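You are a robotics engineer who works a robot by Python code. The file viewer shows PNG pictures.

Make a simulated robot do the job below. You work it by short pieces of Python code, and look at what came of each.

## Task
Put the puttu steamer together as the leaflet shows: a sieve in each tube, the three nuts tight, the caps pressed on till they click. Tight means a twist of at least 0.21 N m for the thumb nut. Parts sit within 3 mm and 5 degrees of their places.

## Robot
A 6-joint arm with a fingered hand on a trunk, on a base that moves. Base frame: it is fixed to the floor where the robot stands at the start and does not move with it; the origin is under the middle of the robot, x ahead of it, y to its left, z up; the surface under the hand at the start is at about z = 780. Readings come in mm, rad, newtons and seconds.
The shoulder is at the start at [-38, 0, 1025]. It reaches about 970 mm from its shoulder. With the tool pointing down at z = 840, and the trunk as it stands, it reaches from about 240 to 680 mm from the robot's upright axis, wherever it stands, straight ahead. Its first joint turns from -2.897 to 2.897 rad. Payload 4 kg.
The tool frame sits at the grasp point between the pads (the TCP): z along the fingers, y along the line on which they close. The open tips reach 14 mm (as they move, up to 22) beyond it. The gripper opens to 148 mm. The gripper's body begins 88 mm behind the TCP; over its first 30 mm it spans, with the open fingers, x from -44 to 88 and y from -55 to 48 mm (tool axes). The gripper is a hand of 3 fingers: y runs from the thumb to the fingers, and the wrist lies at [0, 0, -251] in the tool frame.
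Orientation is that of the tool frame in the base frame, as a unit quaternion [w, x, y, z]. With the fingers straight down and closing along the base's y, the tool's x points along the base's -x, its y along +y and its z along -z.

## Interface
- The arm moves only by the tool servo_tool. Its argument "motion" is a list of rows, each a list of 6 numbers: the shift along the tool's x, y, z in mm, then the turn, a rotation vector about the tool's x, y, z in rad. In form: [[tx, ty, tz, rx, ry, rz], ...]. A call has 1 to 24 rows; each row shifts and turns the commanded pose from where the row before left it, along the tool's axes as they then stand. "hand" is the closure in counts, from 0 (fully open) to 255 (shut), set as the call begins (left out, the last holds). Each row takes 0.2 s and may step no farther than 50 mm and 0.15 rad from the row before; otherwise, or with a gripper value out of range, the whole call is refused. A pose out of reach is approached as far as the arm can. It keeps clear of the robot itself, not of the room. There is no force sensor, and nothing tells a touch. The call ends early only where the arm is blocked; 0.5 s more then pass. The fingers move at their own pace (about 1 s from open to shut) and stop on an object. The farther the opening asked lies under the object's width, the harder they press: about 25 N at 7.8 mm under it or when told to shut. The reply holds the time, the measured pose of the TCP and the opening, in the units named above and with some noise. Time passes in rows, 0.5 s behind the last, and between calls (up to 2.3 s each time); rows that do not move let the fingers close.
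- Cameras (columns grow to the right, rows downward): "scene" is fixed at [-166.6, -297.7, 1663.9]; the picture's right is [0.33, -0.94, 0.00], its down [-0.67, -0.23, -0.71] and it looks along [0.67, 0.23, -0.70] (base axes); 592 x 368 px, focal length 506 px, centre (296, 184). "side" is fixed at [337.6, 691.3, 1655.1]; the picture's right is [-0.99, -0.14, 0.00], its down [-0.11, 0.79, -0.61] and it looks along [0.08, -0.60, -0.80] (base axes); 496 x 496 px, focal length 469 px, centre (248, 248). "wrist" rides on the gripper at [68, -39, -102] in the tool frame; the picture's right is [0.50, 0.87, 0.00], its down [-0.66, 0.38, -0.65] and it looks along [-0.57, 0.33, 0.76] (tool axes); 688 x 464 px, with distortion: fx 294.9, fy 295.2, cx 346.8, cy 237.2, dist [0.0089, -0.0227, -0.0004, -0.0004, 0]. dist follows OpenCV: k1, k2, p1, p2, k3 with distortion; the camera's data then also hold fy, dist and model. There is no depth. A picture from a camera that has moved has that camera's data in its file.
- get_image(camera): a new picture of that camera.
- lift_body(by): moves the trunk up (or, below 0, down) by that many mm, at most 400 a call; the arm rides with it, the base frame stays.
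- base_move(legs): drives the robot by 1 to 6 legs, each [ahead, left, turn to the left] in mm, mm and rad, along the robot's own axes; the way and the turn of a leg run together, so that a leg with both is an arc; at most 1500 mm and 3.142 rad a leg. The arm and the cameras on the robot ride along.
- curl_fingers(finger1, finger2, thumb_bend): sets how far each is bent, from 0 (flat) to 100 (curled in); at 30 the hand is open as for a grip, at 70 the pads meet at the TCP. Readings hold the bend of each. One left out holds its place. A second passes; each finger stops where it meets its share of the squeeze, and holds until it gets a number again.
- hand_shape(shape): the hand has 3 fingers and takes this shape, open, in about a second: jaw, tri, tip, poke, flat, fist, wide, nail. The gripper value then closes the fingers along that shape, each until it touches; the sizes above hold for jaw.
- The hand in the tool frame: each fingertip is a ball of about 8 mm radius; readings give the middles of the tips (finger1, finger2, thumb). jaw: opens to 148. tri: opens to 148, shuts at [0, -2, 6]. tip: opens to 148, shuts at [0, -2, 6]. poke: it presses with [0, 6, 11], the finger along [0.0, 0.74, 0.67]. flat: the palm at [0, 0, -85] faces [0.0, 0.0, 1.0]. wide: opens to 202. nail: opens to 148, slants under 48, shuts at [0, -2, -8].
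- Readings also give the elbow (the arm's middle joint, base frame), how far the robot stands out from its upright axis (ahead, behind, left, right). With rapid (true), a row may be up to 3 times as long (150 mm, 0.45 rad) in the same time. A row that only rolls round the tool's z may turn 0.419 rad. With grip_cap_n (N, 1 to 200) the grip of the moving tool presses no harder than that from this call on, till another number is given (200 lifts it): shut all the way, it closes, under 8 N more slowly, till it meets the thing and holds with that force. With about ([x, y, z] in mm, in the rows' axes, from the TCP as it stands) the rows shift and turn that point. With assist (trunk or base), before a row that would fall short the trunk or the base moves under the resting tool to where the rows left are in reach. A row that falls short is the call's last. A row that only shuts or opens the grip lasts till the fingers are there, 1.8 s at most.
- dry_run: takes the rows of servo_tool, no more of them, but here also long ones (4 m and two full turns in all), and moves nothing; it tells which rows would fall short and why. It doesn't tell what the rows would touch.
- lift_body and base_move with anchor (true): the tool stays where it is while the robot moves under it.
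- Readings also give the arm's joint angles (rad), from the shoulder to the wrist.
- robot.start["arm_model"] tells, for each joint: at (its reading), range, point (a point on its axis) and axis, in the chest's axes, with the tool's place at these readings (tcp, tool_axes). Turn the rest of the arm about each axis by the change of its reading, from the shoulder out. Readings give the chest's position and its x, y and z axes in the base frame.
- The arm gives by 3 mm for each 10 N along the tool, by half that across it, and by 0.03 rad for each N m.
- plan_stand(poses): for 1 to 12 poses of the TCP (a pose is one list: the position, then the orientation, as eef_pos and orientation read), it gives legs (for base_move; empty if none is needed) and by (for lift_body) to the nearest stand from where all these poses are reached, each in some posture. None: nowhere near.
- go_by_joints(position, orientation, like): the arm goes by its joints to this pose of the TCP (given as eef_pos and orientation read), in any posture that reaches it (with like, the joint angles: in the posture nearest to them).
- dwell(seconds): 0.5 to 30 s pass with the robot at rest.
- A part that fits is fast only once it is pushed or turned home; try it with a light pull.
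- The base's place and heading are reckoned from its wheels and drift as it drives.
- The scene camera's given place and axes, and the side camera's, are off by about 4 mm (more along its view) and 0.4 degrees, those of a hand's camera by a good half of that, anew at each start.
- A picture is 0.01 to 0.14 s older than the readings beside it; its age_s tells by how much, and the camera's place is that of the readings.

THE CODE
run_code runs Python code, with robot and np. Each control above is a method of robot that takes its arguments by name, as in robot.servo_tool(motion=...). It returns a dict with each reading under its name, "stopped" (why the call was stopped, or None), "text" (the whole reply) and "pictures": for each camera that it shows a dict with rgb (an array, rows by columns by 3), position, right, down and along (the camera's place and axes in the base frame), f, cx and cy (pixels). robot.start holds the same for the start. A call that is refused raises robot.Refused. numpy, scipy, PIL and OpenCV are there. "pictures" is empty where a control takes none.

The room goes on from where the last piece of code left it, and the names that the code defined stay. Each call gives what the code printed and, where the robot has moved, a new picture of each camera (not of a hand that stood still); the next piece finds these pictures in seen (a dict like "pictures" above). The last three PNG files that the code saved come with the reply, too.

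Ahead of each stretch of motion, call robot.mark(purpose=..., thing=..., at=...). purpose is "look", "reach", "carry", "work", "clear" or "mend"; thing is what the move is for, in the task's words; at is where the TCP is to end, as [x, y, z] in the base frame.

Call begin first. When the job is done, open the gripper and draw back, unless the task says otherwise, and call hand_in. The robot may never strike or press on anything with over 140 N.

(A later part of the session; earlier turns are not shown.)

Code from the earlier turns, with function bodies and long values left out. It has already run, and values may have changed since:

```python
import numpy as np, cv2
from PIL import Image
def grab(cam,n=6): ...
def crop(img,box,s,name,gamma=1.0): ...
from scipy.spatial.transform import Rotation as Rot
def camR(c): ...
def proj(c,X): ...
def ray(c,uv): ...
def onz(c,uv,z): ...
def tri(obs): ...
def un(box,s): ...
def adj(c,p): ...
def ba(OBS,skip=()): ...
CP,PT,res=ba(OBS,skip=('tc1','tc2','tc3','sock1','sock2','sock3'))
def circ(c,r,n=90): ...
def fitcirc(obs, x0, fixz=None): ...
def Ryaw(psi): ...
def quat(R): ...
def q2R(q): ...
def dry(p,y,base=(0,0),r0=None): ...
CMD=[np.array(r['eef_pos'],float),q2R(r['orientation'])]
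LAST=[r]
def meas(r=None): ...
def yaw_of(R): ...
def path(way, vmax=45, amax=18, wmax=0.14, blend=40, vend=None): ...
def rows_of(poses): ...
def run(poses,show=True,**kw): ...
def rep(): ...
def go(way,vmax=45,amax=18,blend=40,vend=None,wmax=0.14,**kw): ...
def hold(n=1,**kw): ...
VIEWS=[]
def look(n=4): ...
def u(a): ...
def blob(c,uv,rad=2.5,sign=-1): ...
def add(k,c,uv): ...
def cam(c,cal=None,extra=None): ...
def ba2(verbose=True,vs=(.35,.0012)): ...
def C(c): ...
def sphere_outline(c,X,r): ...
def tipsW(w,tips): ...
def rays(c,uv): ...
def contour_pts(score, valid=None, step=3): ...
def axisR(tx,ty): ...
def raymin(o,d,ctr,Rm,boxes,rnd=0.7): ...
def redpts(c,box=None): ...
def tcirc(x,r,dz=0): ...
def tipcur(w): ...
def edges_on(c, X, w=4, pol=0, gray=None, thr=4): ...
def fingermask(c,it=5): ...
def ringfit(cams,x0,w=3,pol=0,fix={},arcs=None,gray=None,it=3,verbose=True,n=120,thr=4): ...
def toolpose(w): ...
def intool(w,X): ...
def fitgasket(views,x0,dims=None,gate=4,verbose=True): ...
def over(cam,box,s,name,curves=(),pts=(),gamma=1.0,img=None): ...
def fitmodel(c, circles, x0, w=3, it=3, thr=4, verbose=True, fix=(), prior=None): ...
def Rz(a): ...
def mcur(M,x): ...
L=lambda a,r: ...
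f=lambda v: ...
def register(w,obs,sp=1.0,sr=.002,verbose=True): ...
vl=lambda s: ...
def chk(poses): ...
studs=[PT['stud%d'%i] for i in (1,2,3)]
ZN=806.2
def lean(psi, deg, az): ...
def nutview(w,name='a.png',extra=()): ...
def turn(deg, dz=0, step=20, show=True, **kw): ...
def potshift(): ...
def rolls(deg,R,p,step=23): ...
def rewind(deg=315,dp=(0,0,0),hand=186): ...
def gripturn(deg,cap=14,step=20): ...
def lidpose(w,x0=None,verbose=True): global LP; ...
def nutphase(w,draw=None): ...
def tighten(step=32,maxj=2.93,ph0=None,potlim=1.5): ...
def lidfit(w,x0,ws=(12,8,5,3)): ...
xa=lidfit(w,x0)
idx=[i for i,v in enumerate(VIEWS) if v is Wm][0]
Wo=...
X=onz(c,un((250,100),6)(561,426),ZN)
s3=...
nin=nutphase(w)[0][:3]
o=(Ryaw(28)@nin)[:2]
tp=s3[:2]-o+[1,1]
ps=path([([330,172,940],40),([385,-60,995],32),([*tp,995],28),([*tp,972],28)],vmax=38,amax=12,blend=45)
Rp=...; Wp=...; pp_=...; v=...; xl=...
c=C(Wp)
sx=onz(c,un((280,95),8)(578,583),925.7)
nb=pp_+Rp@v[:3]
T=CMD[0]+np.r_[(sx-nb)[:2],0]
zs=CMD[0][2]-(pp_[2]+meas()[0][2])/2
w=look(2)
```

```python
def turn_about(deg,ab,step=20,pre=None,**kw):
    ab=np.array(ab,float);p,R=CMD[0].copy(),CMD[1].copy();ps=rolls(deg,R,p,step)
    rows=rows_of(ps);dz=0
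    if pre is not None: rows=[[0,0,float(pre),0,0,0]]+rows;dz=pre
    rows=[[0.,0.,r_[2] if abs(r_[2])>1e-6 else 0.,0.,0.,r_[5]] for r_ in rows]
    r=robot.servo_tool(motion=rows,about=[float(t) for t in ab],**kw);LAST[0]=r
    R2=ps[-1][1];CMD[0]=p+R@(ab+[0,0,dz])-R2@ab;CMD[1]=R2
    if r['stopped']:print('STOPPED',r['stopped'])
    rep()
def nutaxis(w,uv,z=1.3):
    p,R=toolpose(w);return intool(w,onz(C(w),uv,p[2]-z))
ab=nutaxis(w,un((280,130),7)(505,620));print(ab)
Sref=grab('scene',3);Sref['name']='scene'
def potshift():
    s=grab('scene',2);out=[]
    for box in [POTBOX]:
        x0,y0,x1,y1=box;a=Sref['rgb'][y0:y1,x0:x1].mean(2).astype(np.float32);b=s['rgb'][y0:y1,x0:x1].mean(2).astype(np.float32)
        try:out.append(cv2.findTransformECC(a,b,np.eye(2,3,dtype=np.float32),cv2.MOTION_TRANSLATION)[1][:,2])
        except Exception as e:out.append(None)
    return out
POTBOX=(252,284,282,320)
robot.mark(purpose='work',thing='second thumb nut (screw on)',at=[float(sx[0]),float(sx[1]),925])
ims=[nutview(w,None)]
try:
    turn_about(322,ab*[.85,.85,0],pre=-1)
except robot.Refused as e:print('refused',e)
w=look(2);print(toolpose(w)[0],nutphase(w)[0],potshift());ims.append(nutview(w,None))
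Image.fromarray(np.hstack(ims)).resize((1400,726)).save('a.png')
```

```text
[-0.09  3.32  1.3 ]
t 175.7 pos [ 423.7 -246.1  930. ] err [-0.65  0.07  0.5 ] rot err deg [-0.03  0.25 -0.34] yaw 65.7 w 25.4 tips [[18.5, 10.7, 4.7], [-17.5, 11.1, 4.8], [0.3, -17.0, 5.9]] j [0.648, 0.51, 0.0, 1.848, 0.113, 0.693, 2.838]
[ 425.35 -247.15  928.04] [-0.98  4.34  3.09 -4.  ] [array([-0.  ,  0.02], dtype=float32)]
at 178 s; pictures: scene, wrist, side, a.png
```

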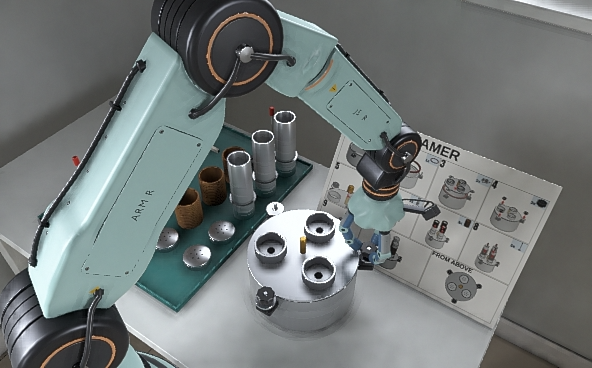

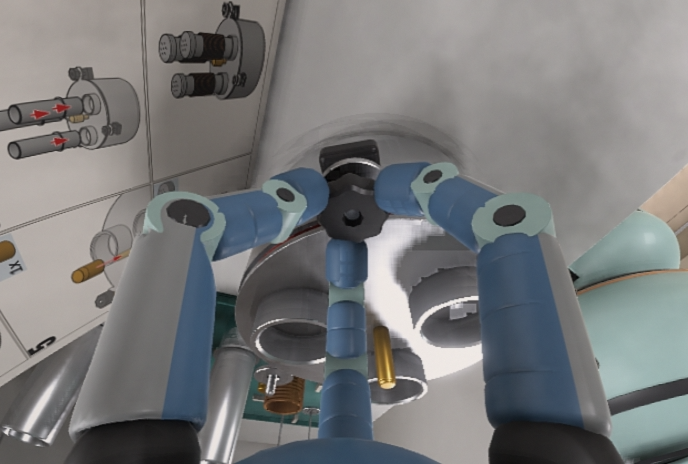

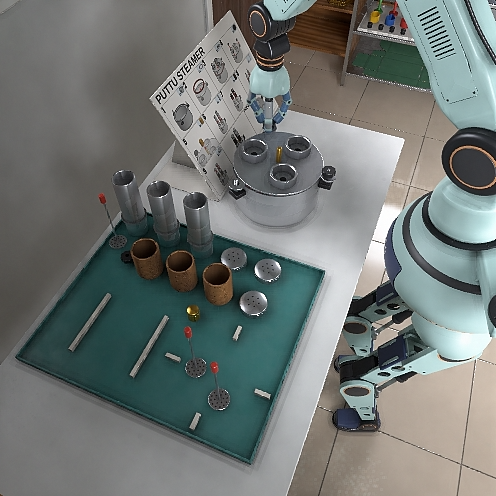

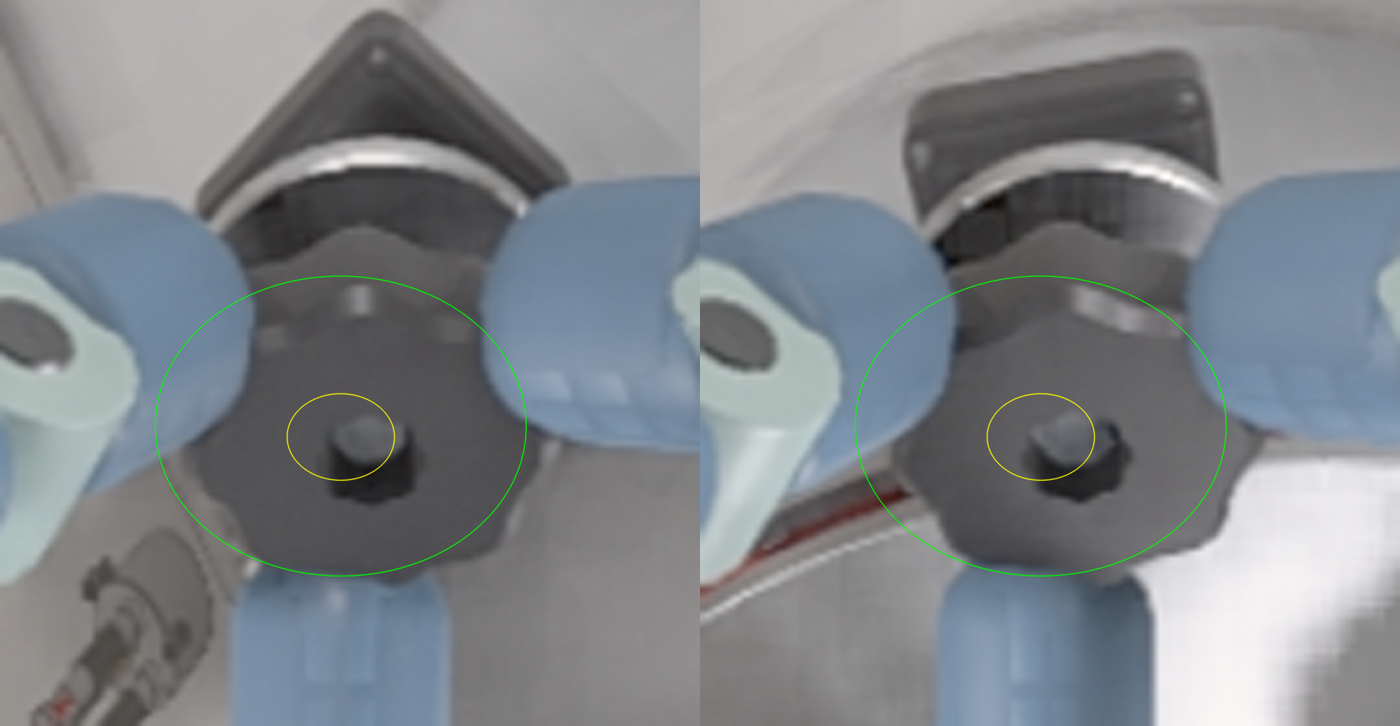

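```python
for w_ in VIEWS[-4:]: x_=lidfit(w_,xl,(6,4,3))
def borestrip(ws,name='a.png'):
    ims=[]
    for w in ws:
        a=over(C(w),(330,198,370,236),9,None,gamma=.55);ims.append(a)
    rows=[np.hstack(ims[i:i+4]+[np.zeros_like(ims[0])]*(4-len(ims[i:i+4]))) for i in range(0,len(ims),4)]
    Image.fromarray(np.vstack(rows)).save(name)
borestrip([VIEWS[idx+3],VIEWS[idx+4],VIEWS[idx+5],VIEWS[idx+6],VIEWS[idx+7],VIEWS[idx+8],VIEWS[-2],VIEWS[-1]])
Sn=grab('scene',6);Sn['name']='scene';crop(Sn,(340,215,400,285),14,'b.png',.8)
```

```text
fit [ 388.21 -130.75  911.33] tilt [-0.6  -1.83] yaw 46.34 n 379 med 0.37
   lugs z [913.1, 907.3, 913.6] tool z 970.5 yaw 28
fit [ 387.56 -130.74  909.7 ] tilt [-0.15 -1.34] yaw 46.28 n 270 med 0.42
   lugs z [911.4, 906.9, 910.8] tool z 935.8 yaw 28
fit [ 387.09 -129.93  910.69] tilt [-0.3  -1.52] yaw 46.16 n 274 med 0.37
   lugs z [912.4, 907.4, 912.2] tool z 930.5 yaw 28
fit [ 388.34 -129.29  908.54] tilt [-0.52 -0.78] yaw 46.53 n 329 med 0.47
   lugs z [908.9, 906.7, 910.0] tool z 928.0 yaw 66
at 179 s; pictures: a.png, b.png
```

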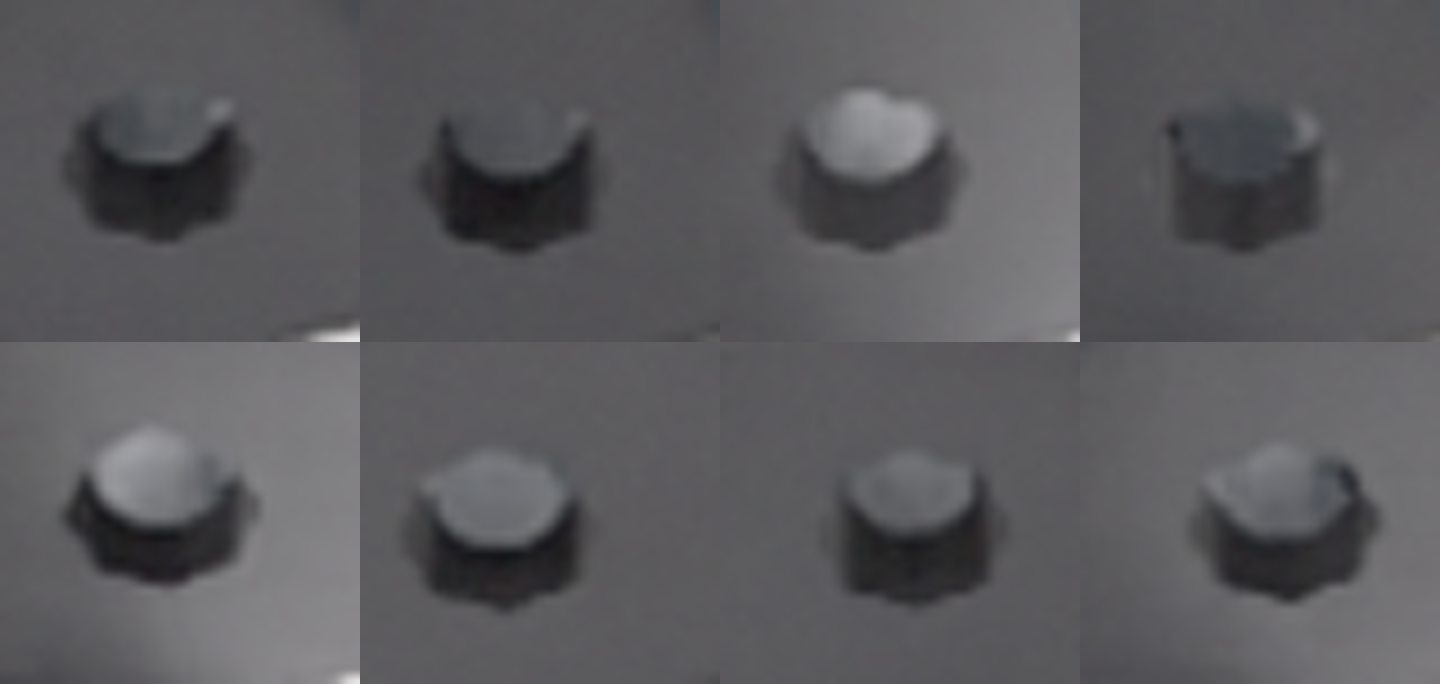

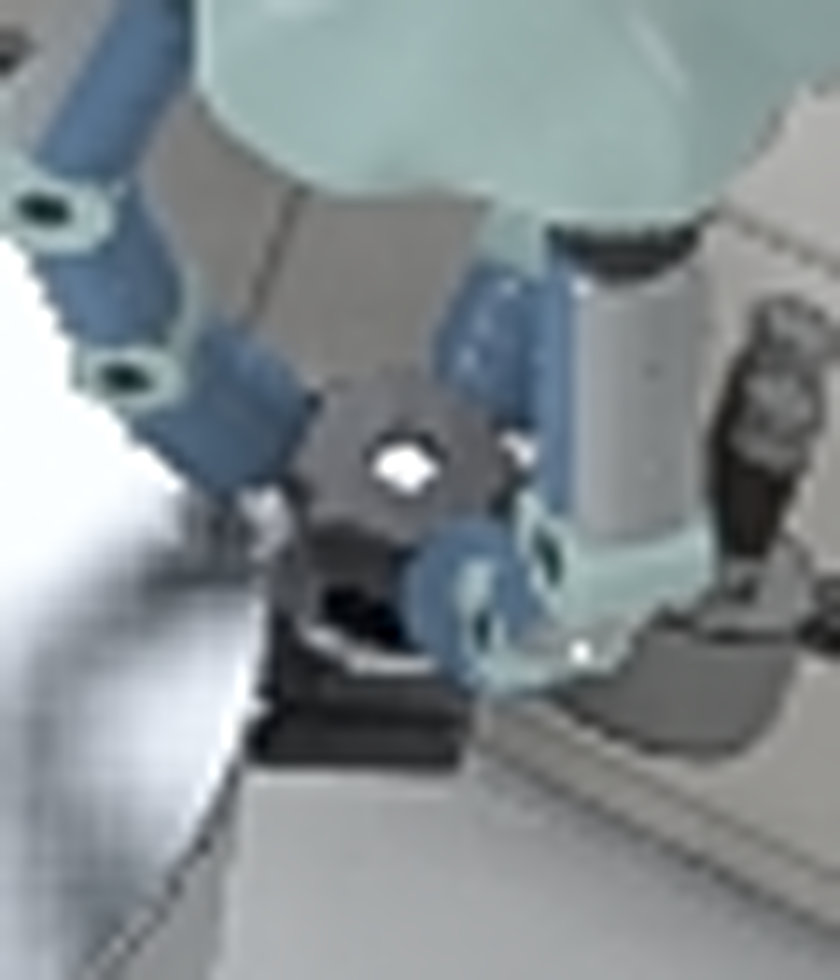

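```python
def nutcentre(w,ztop):
    v,_=nutphase(w);p,R=toolpose(w);uv=proj(C(w),p+R@v[:3])[0]
    return onz(C(w),uv,ztop),v
def recentre(w,ztop,dz=0.,gain=.9):
    X,v=nutcentre(w,ztop);p=toolpose(w)[0]*.6+meas()[0]*.4;pw=toolpose(w)[0]
    X2,_=X,None
    # keep the height of the picture's own frame consistent with the blended height
    uv=proj(C(w),X)[0];X=onz(C(w),uv,ztop+pw[2]-p[2])
    d=np.r_[(X-pw)[:2],ztop+dz-p[2]];print('nut off',d,'phase %.1f'%v[3]);return d*gain
def stroke(deg,d=None,cap=14,step=20):
    p,R=CMD[0].copy(),CMD[1].copy()
    if d is not None and np.abs(d).max()>.5: run([(p+d,R)],show=False)
    return gripturn(deg,cap,step)
R=CMD[1];rewind(322,np.r_[(R@(ab*[.85,.85,0]))[:2],-1.0],hand=180)
w=look(2);d=recentre(w,927.3,0);ws=[w]
stroke(320,d);w=look(2);ws.append(w);print(nutphase(w)[0],potshift());lidfit(w,xl,(6,4,3))
Image.fromarray(np.hstack([nutview(w,None) for w in ws])).resize((1400,726)).save('a.png');borestrip(VIEWS[-4:],'b.png')
```

```text
t 183.8 pos [ 420.7 -245.   927.5] err [-1.1  -0.04 -1.  ] rot err deg [0.14 0.39 0.13] yaw 28.1 w 44.3 tips [[26.0, 15.2, 6.9], [-25.5, 14.8, 6.1], [0.3, -29.9, 6.0]] j [0.648, 0.51, 0.0, 1.855, 0.11, 0.689, -2.789]
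nut off [ 0.3   0.79 -0.08] phase 2.0
t 189.4 pos [ 422.2 -244.   927. ] err [ 0.13  0.25 -1.43] rot err deg [ 0.41  0.42 -0.17] yaw 67.8 w 25.6 tips [[18.7, 11.3, 4.9], [-18.9, 9.7, 6.0], [-0.4, -19.8, 6.1]] j [0.648, 0.511, 0.0, 1.854, 0.115, 0.693, 2.798]
[-0.97  1.35  2.04 -0.98] [array([-0.04, -0.01], dtype=float32)]
fit [ 388.66 -129.93  909.29] tilt [-0.17 -0.74] yaw 46.08 n 332 med 0.32
   lugs z [910.1, 907.7, 910.1] tool z 926.5 yaw 68
at 191 s; pictures: scene, wrist, side, a.png, b.png
```

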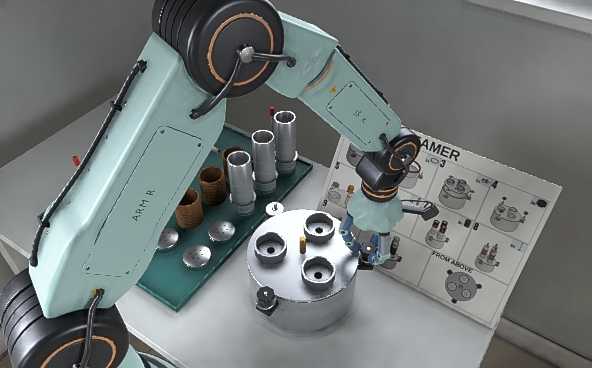

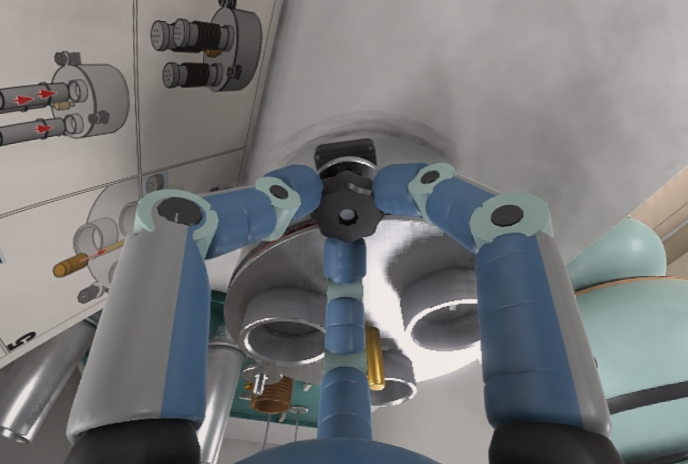

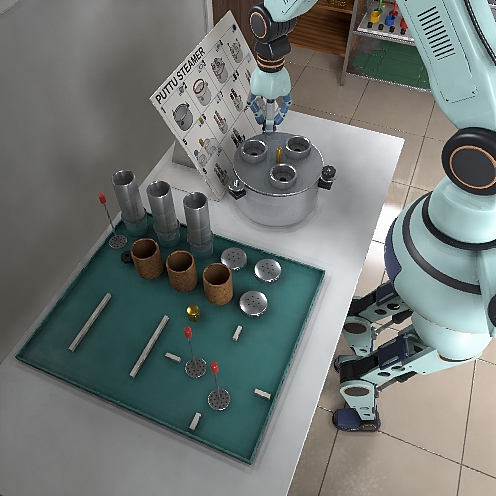

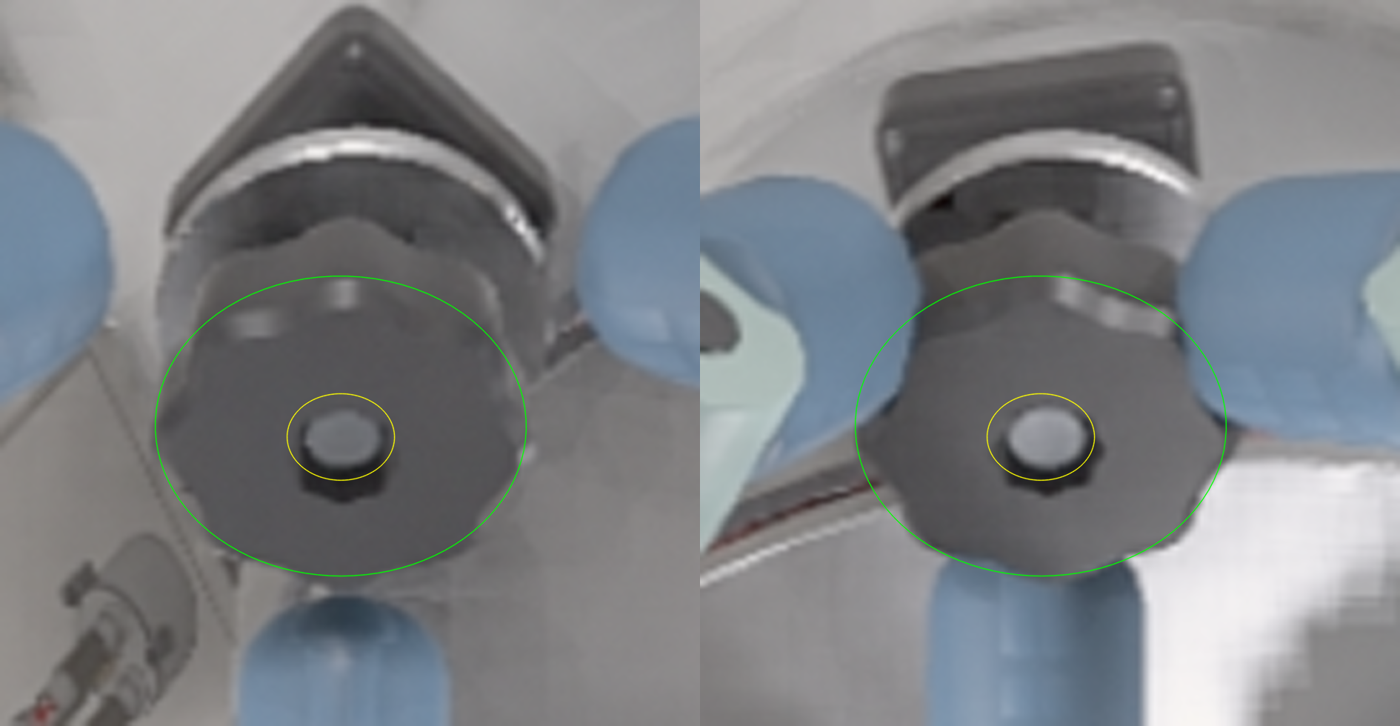

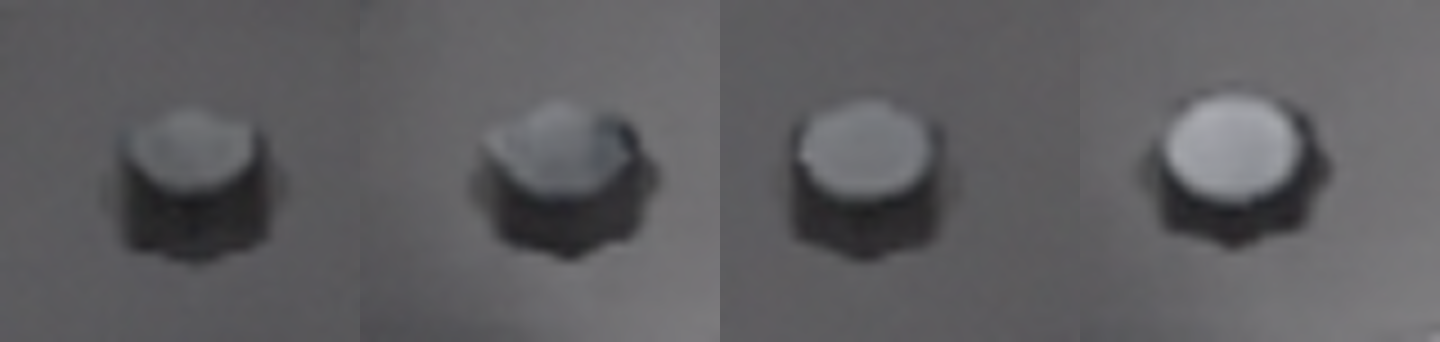

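```python
rewind(320,(0,0,-.6),hand=182)
w=look(2);d=recentre(w,926.1,0);ph0=nutphase(w)[0][3];ws=[]
stroke(160,d);w=look(2);ws.append(w);v=nutphase(w)[0];print(v,potshift())
if abs(v[3]-ph0)<7:
    turn(160);w=look(2);ws.append(w);print(nutphase(w)[0],potshift());lidfit(w,xl,(6,4,3))
Image.fromarray(np.hstack([nutview(w,None) for w in VIEWS[-2:]])).resize((1400,726)).save('a.png')
```

```text
t 196.1 pos [ 422.  -244.4  927. ] err [-0.07 -0.15 -0.83] rot err deg [ 0.14  0.39 -0.09] yaw 27.9 w 42.9 tips [[25.7, 13.3, 6.1], [-26.6, 14.7, 6.7], [-0.1, -29.0, 5.5]] j [0.646, 0.511, 0.0, 1.855, 0.108, 0.689, -2.782]
nut off [ 0.78  1.23 -1.49] phase 4.0
t 199.7 pos [ 423.  -245.8  923.8] err [ 0.22 -2.65 -2.69] rot err deg [ 0.12  0.3  -0.1 ] yaw -132.1 w 27.1 tips [[16.8, 10.7, 4.6], [-17.8, 10.4, 5.0], [0.0, -19.9, 6.9]] j [0.644, 0.515, 0.0, 1.857, 0.11, 0.681, 0.01]
[-1.13  0.65 -0.55  7.1 ] [array([ 0.03, -0.03], dtype=float32)]
t 205.2 pos [ 421.5 -245.7  925.1] err [-1.28 -2.55 -1.39] rot err deg [ 0.32 -0.06  0.08] yaw 68.1 w 27.1 tips [[17.3, 8.9, 4.1], [-18.0, 9.1, 5.1], [0.7, -20.1, 6.2]] j [0.648, 0.513, 0.0, 1.861, 0.122, 0.681, 2.787]
[-1.07  0.59  1.17  3.09] [array([ 0.17, -0.05], dtype=float32)]
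fit [ 388.43 -132.09  910.7 ] tilt [-0.91 -0.77] yaw 46.00 n 320 med 0.51
   lugs z [910.4, 908.7, 913.0] tool z 924.7 yaw 68
at 205 s; pictures: scene, wrist, side, a.png
```

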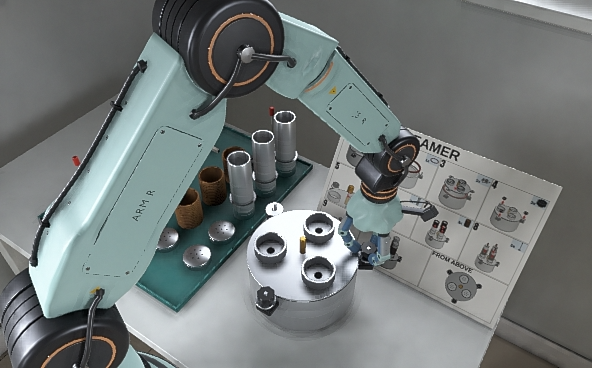

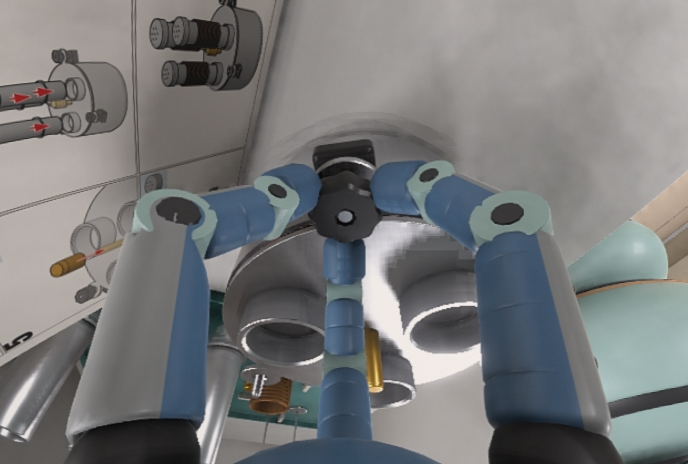

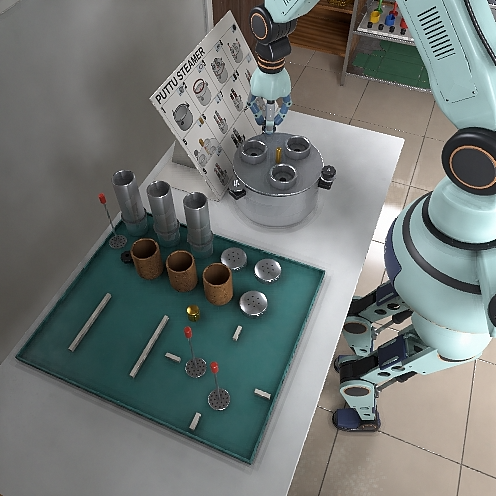

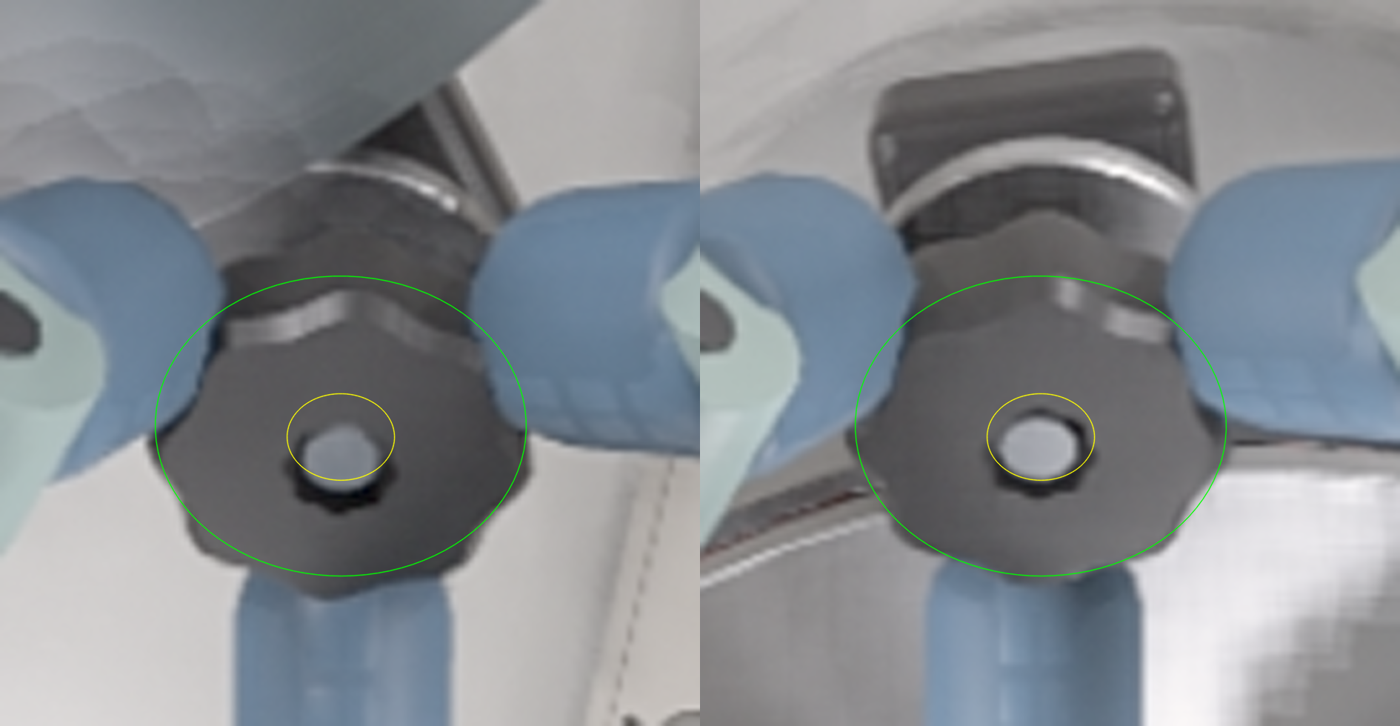

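```python
rewind(320,(0,0,-.6),hand=182)
w=look(2);d=recentre(w,925.0,0.3);ph0=nutphase(w)[0][3]
stroke(160,d);w=look(2);v=nutphase(w)[0];print(v,potshift())
if abs((v[3]-ph0+22.5)%45-22.5)<7:
    turn(160);w=look(2);print(nutphase(w)[0],potshift());lidfit(w,xl,(6,4,3))
Image.fromarray(np.hstack([nutview(w,None) for w in VIEWS[-2:]])).resize((1400,726)).save('a.png')
```

```text
t 210.4 pos [ 421.9 -245.9  925.1] err [-0.88 -2.75 -0.79] rot err deg [0.   0.47 0.02] yaw 28.0 w 42.0 tips [[25.3, 14.3, 6.1], [-25.5, 14.3, 6.1], [0.5, -29.5, 6.5]] j [0.642, 0.513, 0.0, 1.859, 0.108, 0.681, -2.782]
nut off [0.56 0.04 0.92] phase 7.5
t 214.2 pos [ 421.8 -245.2  925.5] err [-1.49 -2.09 -1.21] rot err deg [0.22 0.35 0.26] yaw -131.7 w 23.7 tips [[16.9, 10.7, 6.1], [-16.7, 10.0, 6.5], [-0.7, -19.8, 5.2]] j [0.644, 0.515, 0.0, 1.854, 0.112, 0.686, 0.002]
[-0.17  0.68  0.41 10.34] [array([ 0.23, -0.02], dtype=float32)]
t 217.5 pos [ 422.1 -243.1  923.7] err [-1.19  0.01 -3.01] rot err deg [0.19 0.54 0.08] yaw 68.1 w 23.7 tips [[17.7, 9.8, 6.1], [-17.1, 9.0, 6.7], [-0.1, -20.5, 5.7]] j [0.642, 0.515, 0.0, 1.857, 0.113, 0.686, 2.798]
[-0.73  0.48  1.79  7.09] [array([ 0.17, -0.09], dtype=float32)]
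fit [ 388.8  -129.88  907.93] tilt [-0.05  0.11] yaw 46.77 n 322 med 0.36
   lugs z [907.7, 908.1, 908.0] tool z 923.9 yaw 68
at 219 s; pictures: scene, wrist, side, a.png
```

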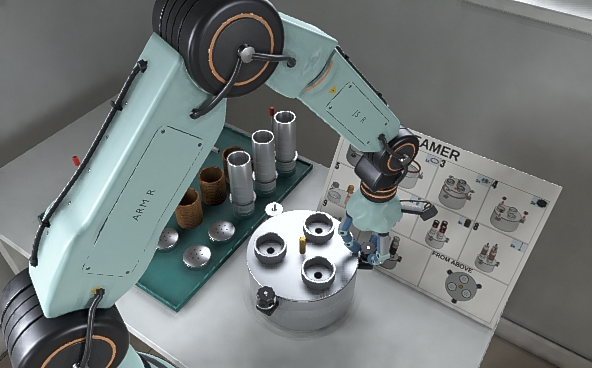

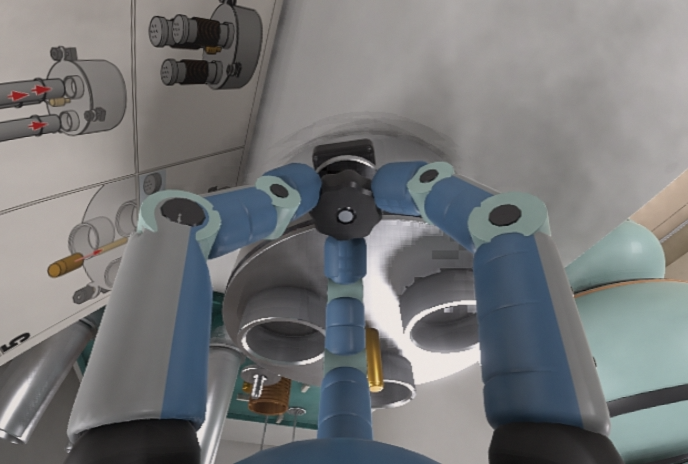

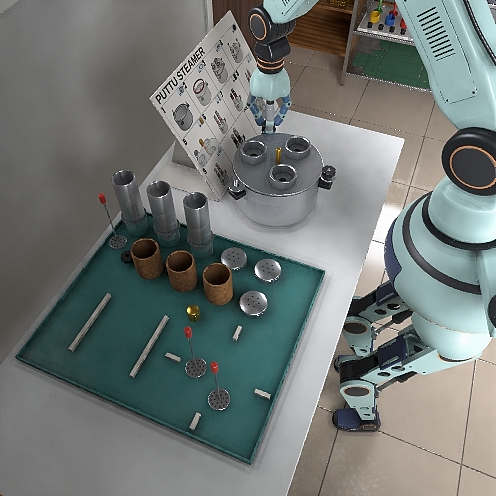

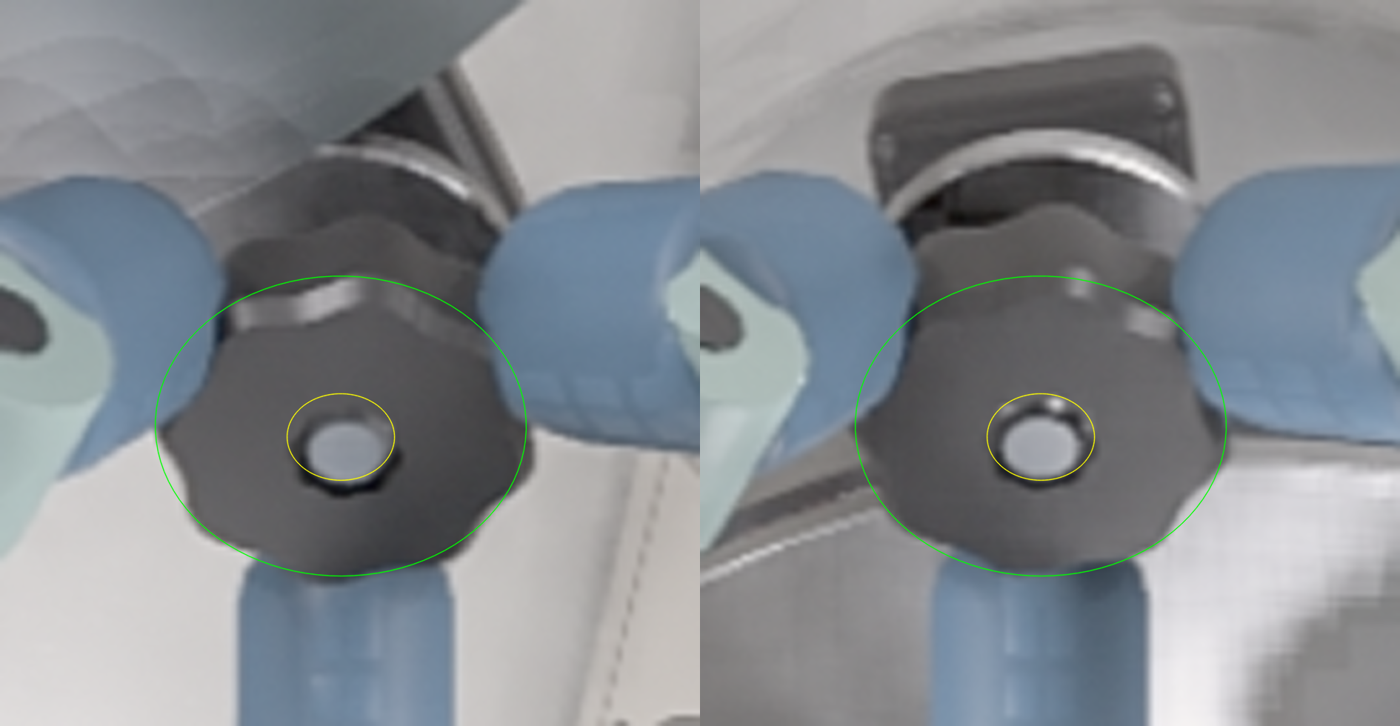

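```python
rewind(322,(0,0,-.5),hand=182)
w=look(2);d=recentre(w,923.8,0.2);ph0=nutphase(w)[0][3]
stroke(120,d);w=look(2);v=nutphase(w)[0];print(v,potshift())
if abs((v[3]-ph0+22.5)%45-22.5)<7:
    print(tighten(38))
lidfit(VIEWS[-1],xl,(6,4,3))
Image.fromarray(np.hstack([nutview(w,None) for w in VIEWS[-2:]])).resize((1400,726)).save('a.png')
```

```text
t 223.7 pos [ 422.4 -243.5  923.8] err [-0.89 -0.39 -2.41] rot err deg [0.13 0.39 0.38] yaw 30.4 w 43.3 tips [[26.1, 14.6, 6.2], [-26.1, 14.2, 6.3], [-0.7, -28.8, 6.5]] j [0.642, 0.517, 0.0, 1.854, 0.112, 0.686, -2.826]
nut off [ 0.12 -0.09  0.19] phase 13.4
t 226.5 pos [ 421.9 -245.8  923.6] err [-1.39 -2.69 -2.61] rot err deg [ 0.16  0.16 -0.  ] yaw -90.0 w 25.1 tips [[16.7, 11.6, 4.6], [-16.5, 11.1, 6.1], [-0.5, -20.4, 5.0]] j [0.644, 0.515, 0.0, 1.859, 0.117, 0.679, -0.731]
[-2.41  1.5   2.49 10.08] [array([ 0.06, -0.04], dtype=float32)]
turned 38 lag 0.5 [-1.68  1.34  1.52] pot [-0.09  0.01] yaw err -0.05 -0.14 z 923.4 [[16.7, 11.6, 4.6], [-16.5, 11.1, 6.1], [-0.5, -20.4, 5.0]]
turned 76 lag -0.4 [-1.49  1.49  1.55] pot [-0.09 -0.01] yaw err 0.48 0.35 z 923.3 [[16.7, 11.6, 4.6], [-16.5, 11.1, 6.1], [-0.5, -20.4, 5.0]]
turned 114 lag -3.0 [-1.82  2.19  2.86] pot [-0.09 -0.02] yaw err 0.10 0.21 z 923.9 [[17.9, 10.7, 5.7], [-16.4, 11.6, 5.4], [-0.5, -20.4, 5.0]]
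turned 152 lag -7.5 [-0.95  1.26  2.29] pot [-0.11 -0.02] yaw err 0.66 0.72 z 924.3 [[18.1, 10.0, 5.7], [-16.4, 11.6, 5.4], [-0.5, -20.4, 5.0]]
True
fit [ 389.15 -130.75  908.03] tilt [ 0.25 -0.01] yaw 46.35 n 295 med 0.37
   lugs z [908.4, 908.1, 907.5] tool z 924.5 yaw 119
at 231 s; pictures: scene, wrist, side, a.png
```

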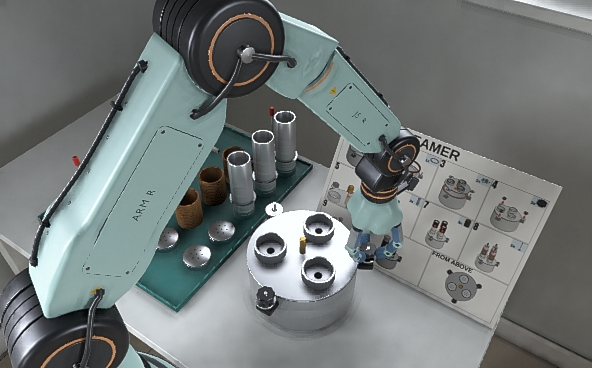

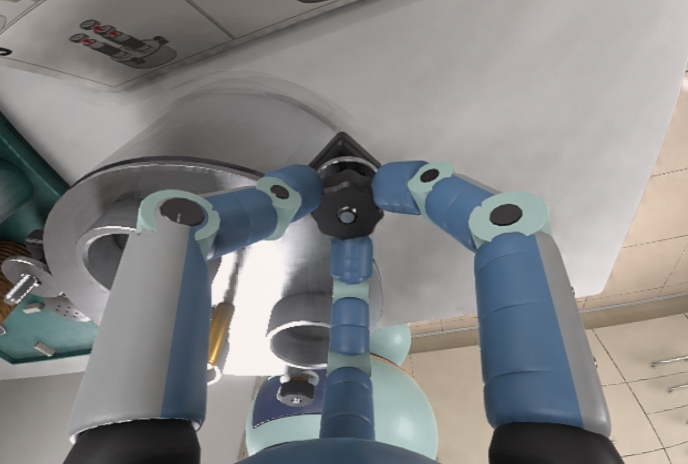

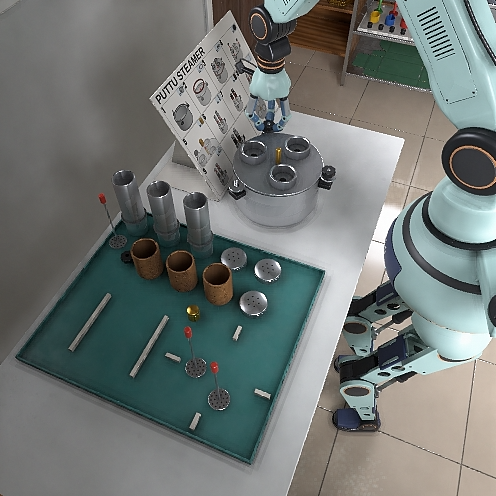

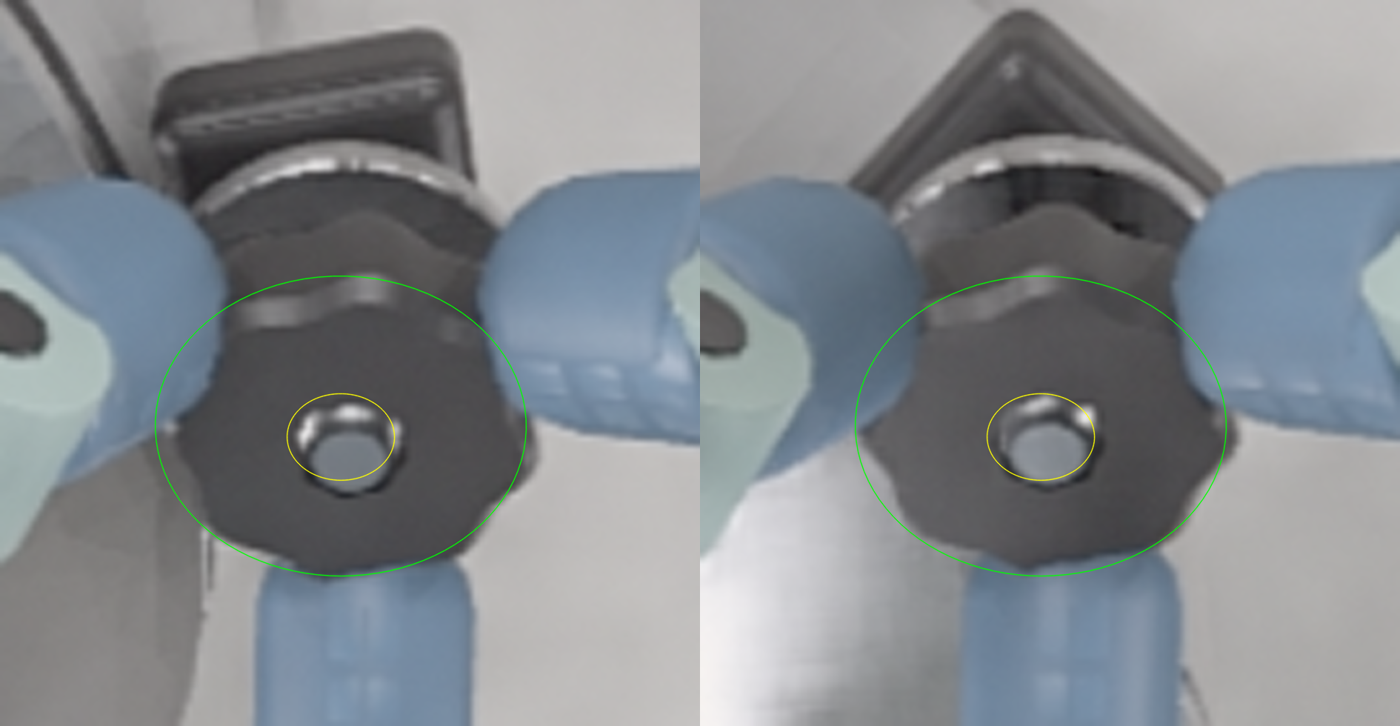

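```python
def firm(step,n,ph0,potlim=1.5,laglim=22):
    s0=potshift()[0];tot=0;lag0=(nutphase(VIEWS[-1])[0][3]-ph0+38)%45-38
    for i in range(n):
        if LAST[0]['joint angles'][6]+np.radians(step)>2.97:print('range end');return
        turn(step,show=False);tot+=step;w=look(2);v,_=nutphase(w);s=potshift()[0]
        lag=lag0+((v[3]-ph0-lag0+32)%45-32);lag0=lag
        p,R=meas();ye=np.degrees(Rot.from_matrix(R@CMD[1].T).as_rotvec())[2];ye2=np.degrees(Rot.from_matrix(toolpose(w)[1]@CMD[1].T).as_rotvec())[2]
        print('turned %.0f lag %.1f'%(tot,lag),v[:3],'pot',None if s is None else s-s0,'yaw err %.2f %.2f'%(ye,ye2),'z %.1f'%p[2],LAST[0]['fingertips'])
        if abs(lag)>laglim or s is None or np.abs(s-s0).max()>potlim:return
firm(18,3,10.08)
Image.fromarray(np.hstack([nutview(w,None) for w in VIEWS[-2:]])).resize((1400,726)).save('a.png')
```

```text
turned 18 lag -10.4 [-0.45  1.21  2.2 ] pot [-0. -0.] yaw err 1.03 0.96 z 924.3 [[18.1, 10.0, 5.7], [-14.8, 12.0, 6.4], [-0.5, -20.4, 5.0]]
turned 36 lag -19.2 [1.44 4.19 1.8 ] pot [-0.68 -0.23] yaw err 0.46 0.66 z 924.6 [[20.4, 12.0, 5.7], [-17.4, 5.7, 5.0], [-0.6, -16.9, 5.7]]
turned 54 lag -14.0 [ 2.97 -1.71  2.13] pot [-2.28 -0.33] yaw err 0.93 0.85 z 924.7 [[24.7, 9.0, 7.1], [-14.1, 11.8, 4.9], [-0.1, -16.1, 5.5]]
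at 234 s; pictures: scene, wrist, side, a.png
```

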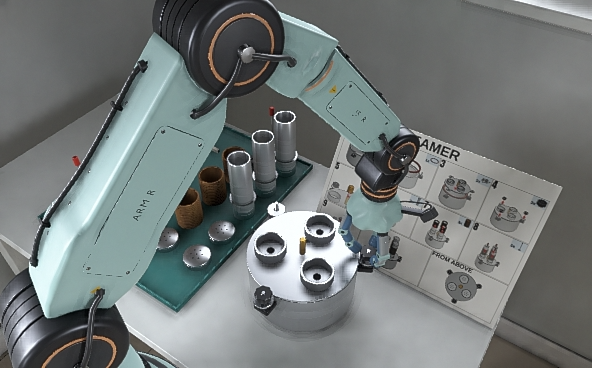

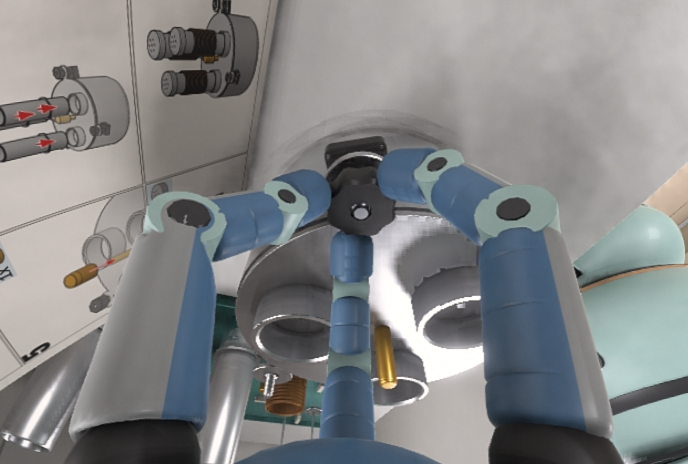

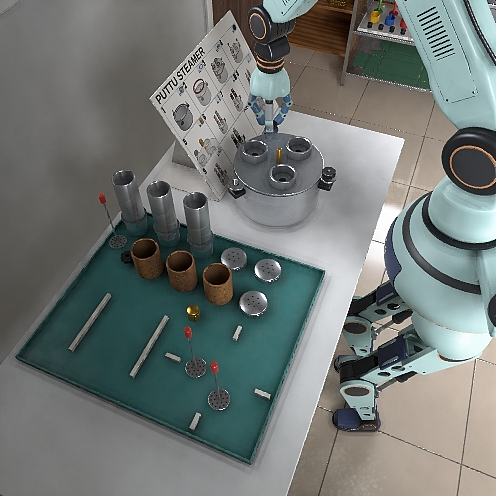

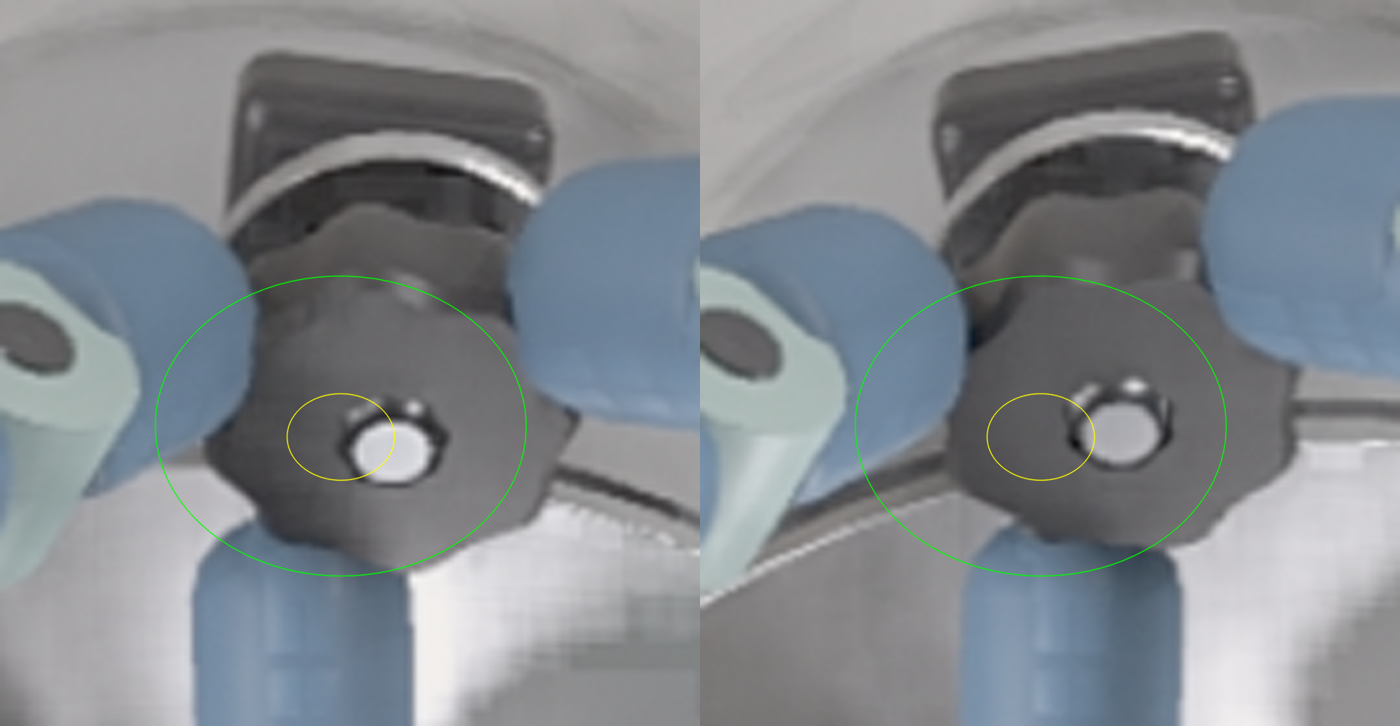

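```python
NC=PT['nutC'].copy()
robot.mark(purpose='clear',thing='second thumb nut',at=[423,-243,990])
hold(1,hand=160,show=False)
robot.mark(purpose='reach',thing='third thumb nut',at=[float(NC[0]),float(NC[1]),807])
y0=yaw_of(CMD[1])-360;print(y0)
Rc_=lean(-48,2,-65)
top=NC+[0,0,0]-Rc_[:,2]*165
ps=path([([*CMD[0][:2],965],y0),([440,-190,1010],y0+70),([520,-30,1015],y0+160),([top[0],top[1],1015],Rc_),(top,Rc_)],vmax=42,amax=14,wmax=.26,blend=35)
print(len(ps))
if chk(ps):
    run(ps,hand=178,rapid=True);Wq=look();c=C(Wq)
    over(c,(150,0,550,300),3.5,'a.png',[circ(NC,15.7),circ(PT['knob3'],6)],list(PT.values()),gamma=.7)
    Dn=grab('side',4);Dn['name']='side';crop(Dn,(50,90,200,280),6,'b.png',.8)
```

```text
-296.0
22
every row is in reach
t 241.0 pos [692.4 118.4 970.6] err [-4.53  1.15 -0.52] rot err deg [0.3  0.27 0.2 ] yaw -47.8 w 43.9 tips [[25.8, 15.2, 6.0], [-25.8, 15.2, 5.8], [0.5, -30.2, 5.8]] j [-0.119, 0.862, 0.0, 0.967, -0.045, 1.187, -0.6]
at 241 s; pictures: scene, wrist, side, a.png, b.png
```

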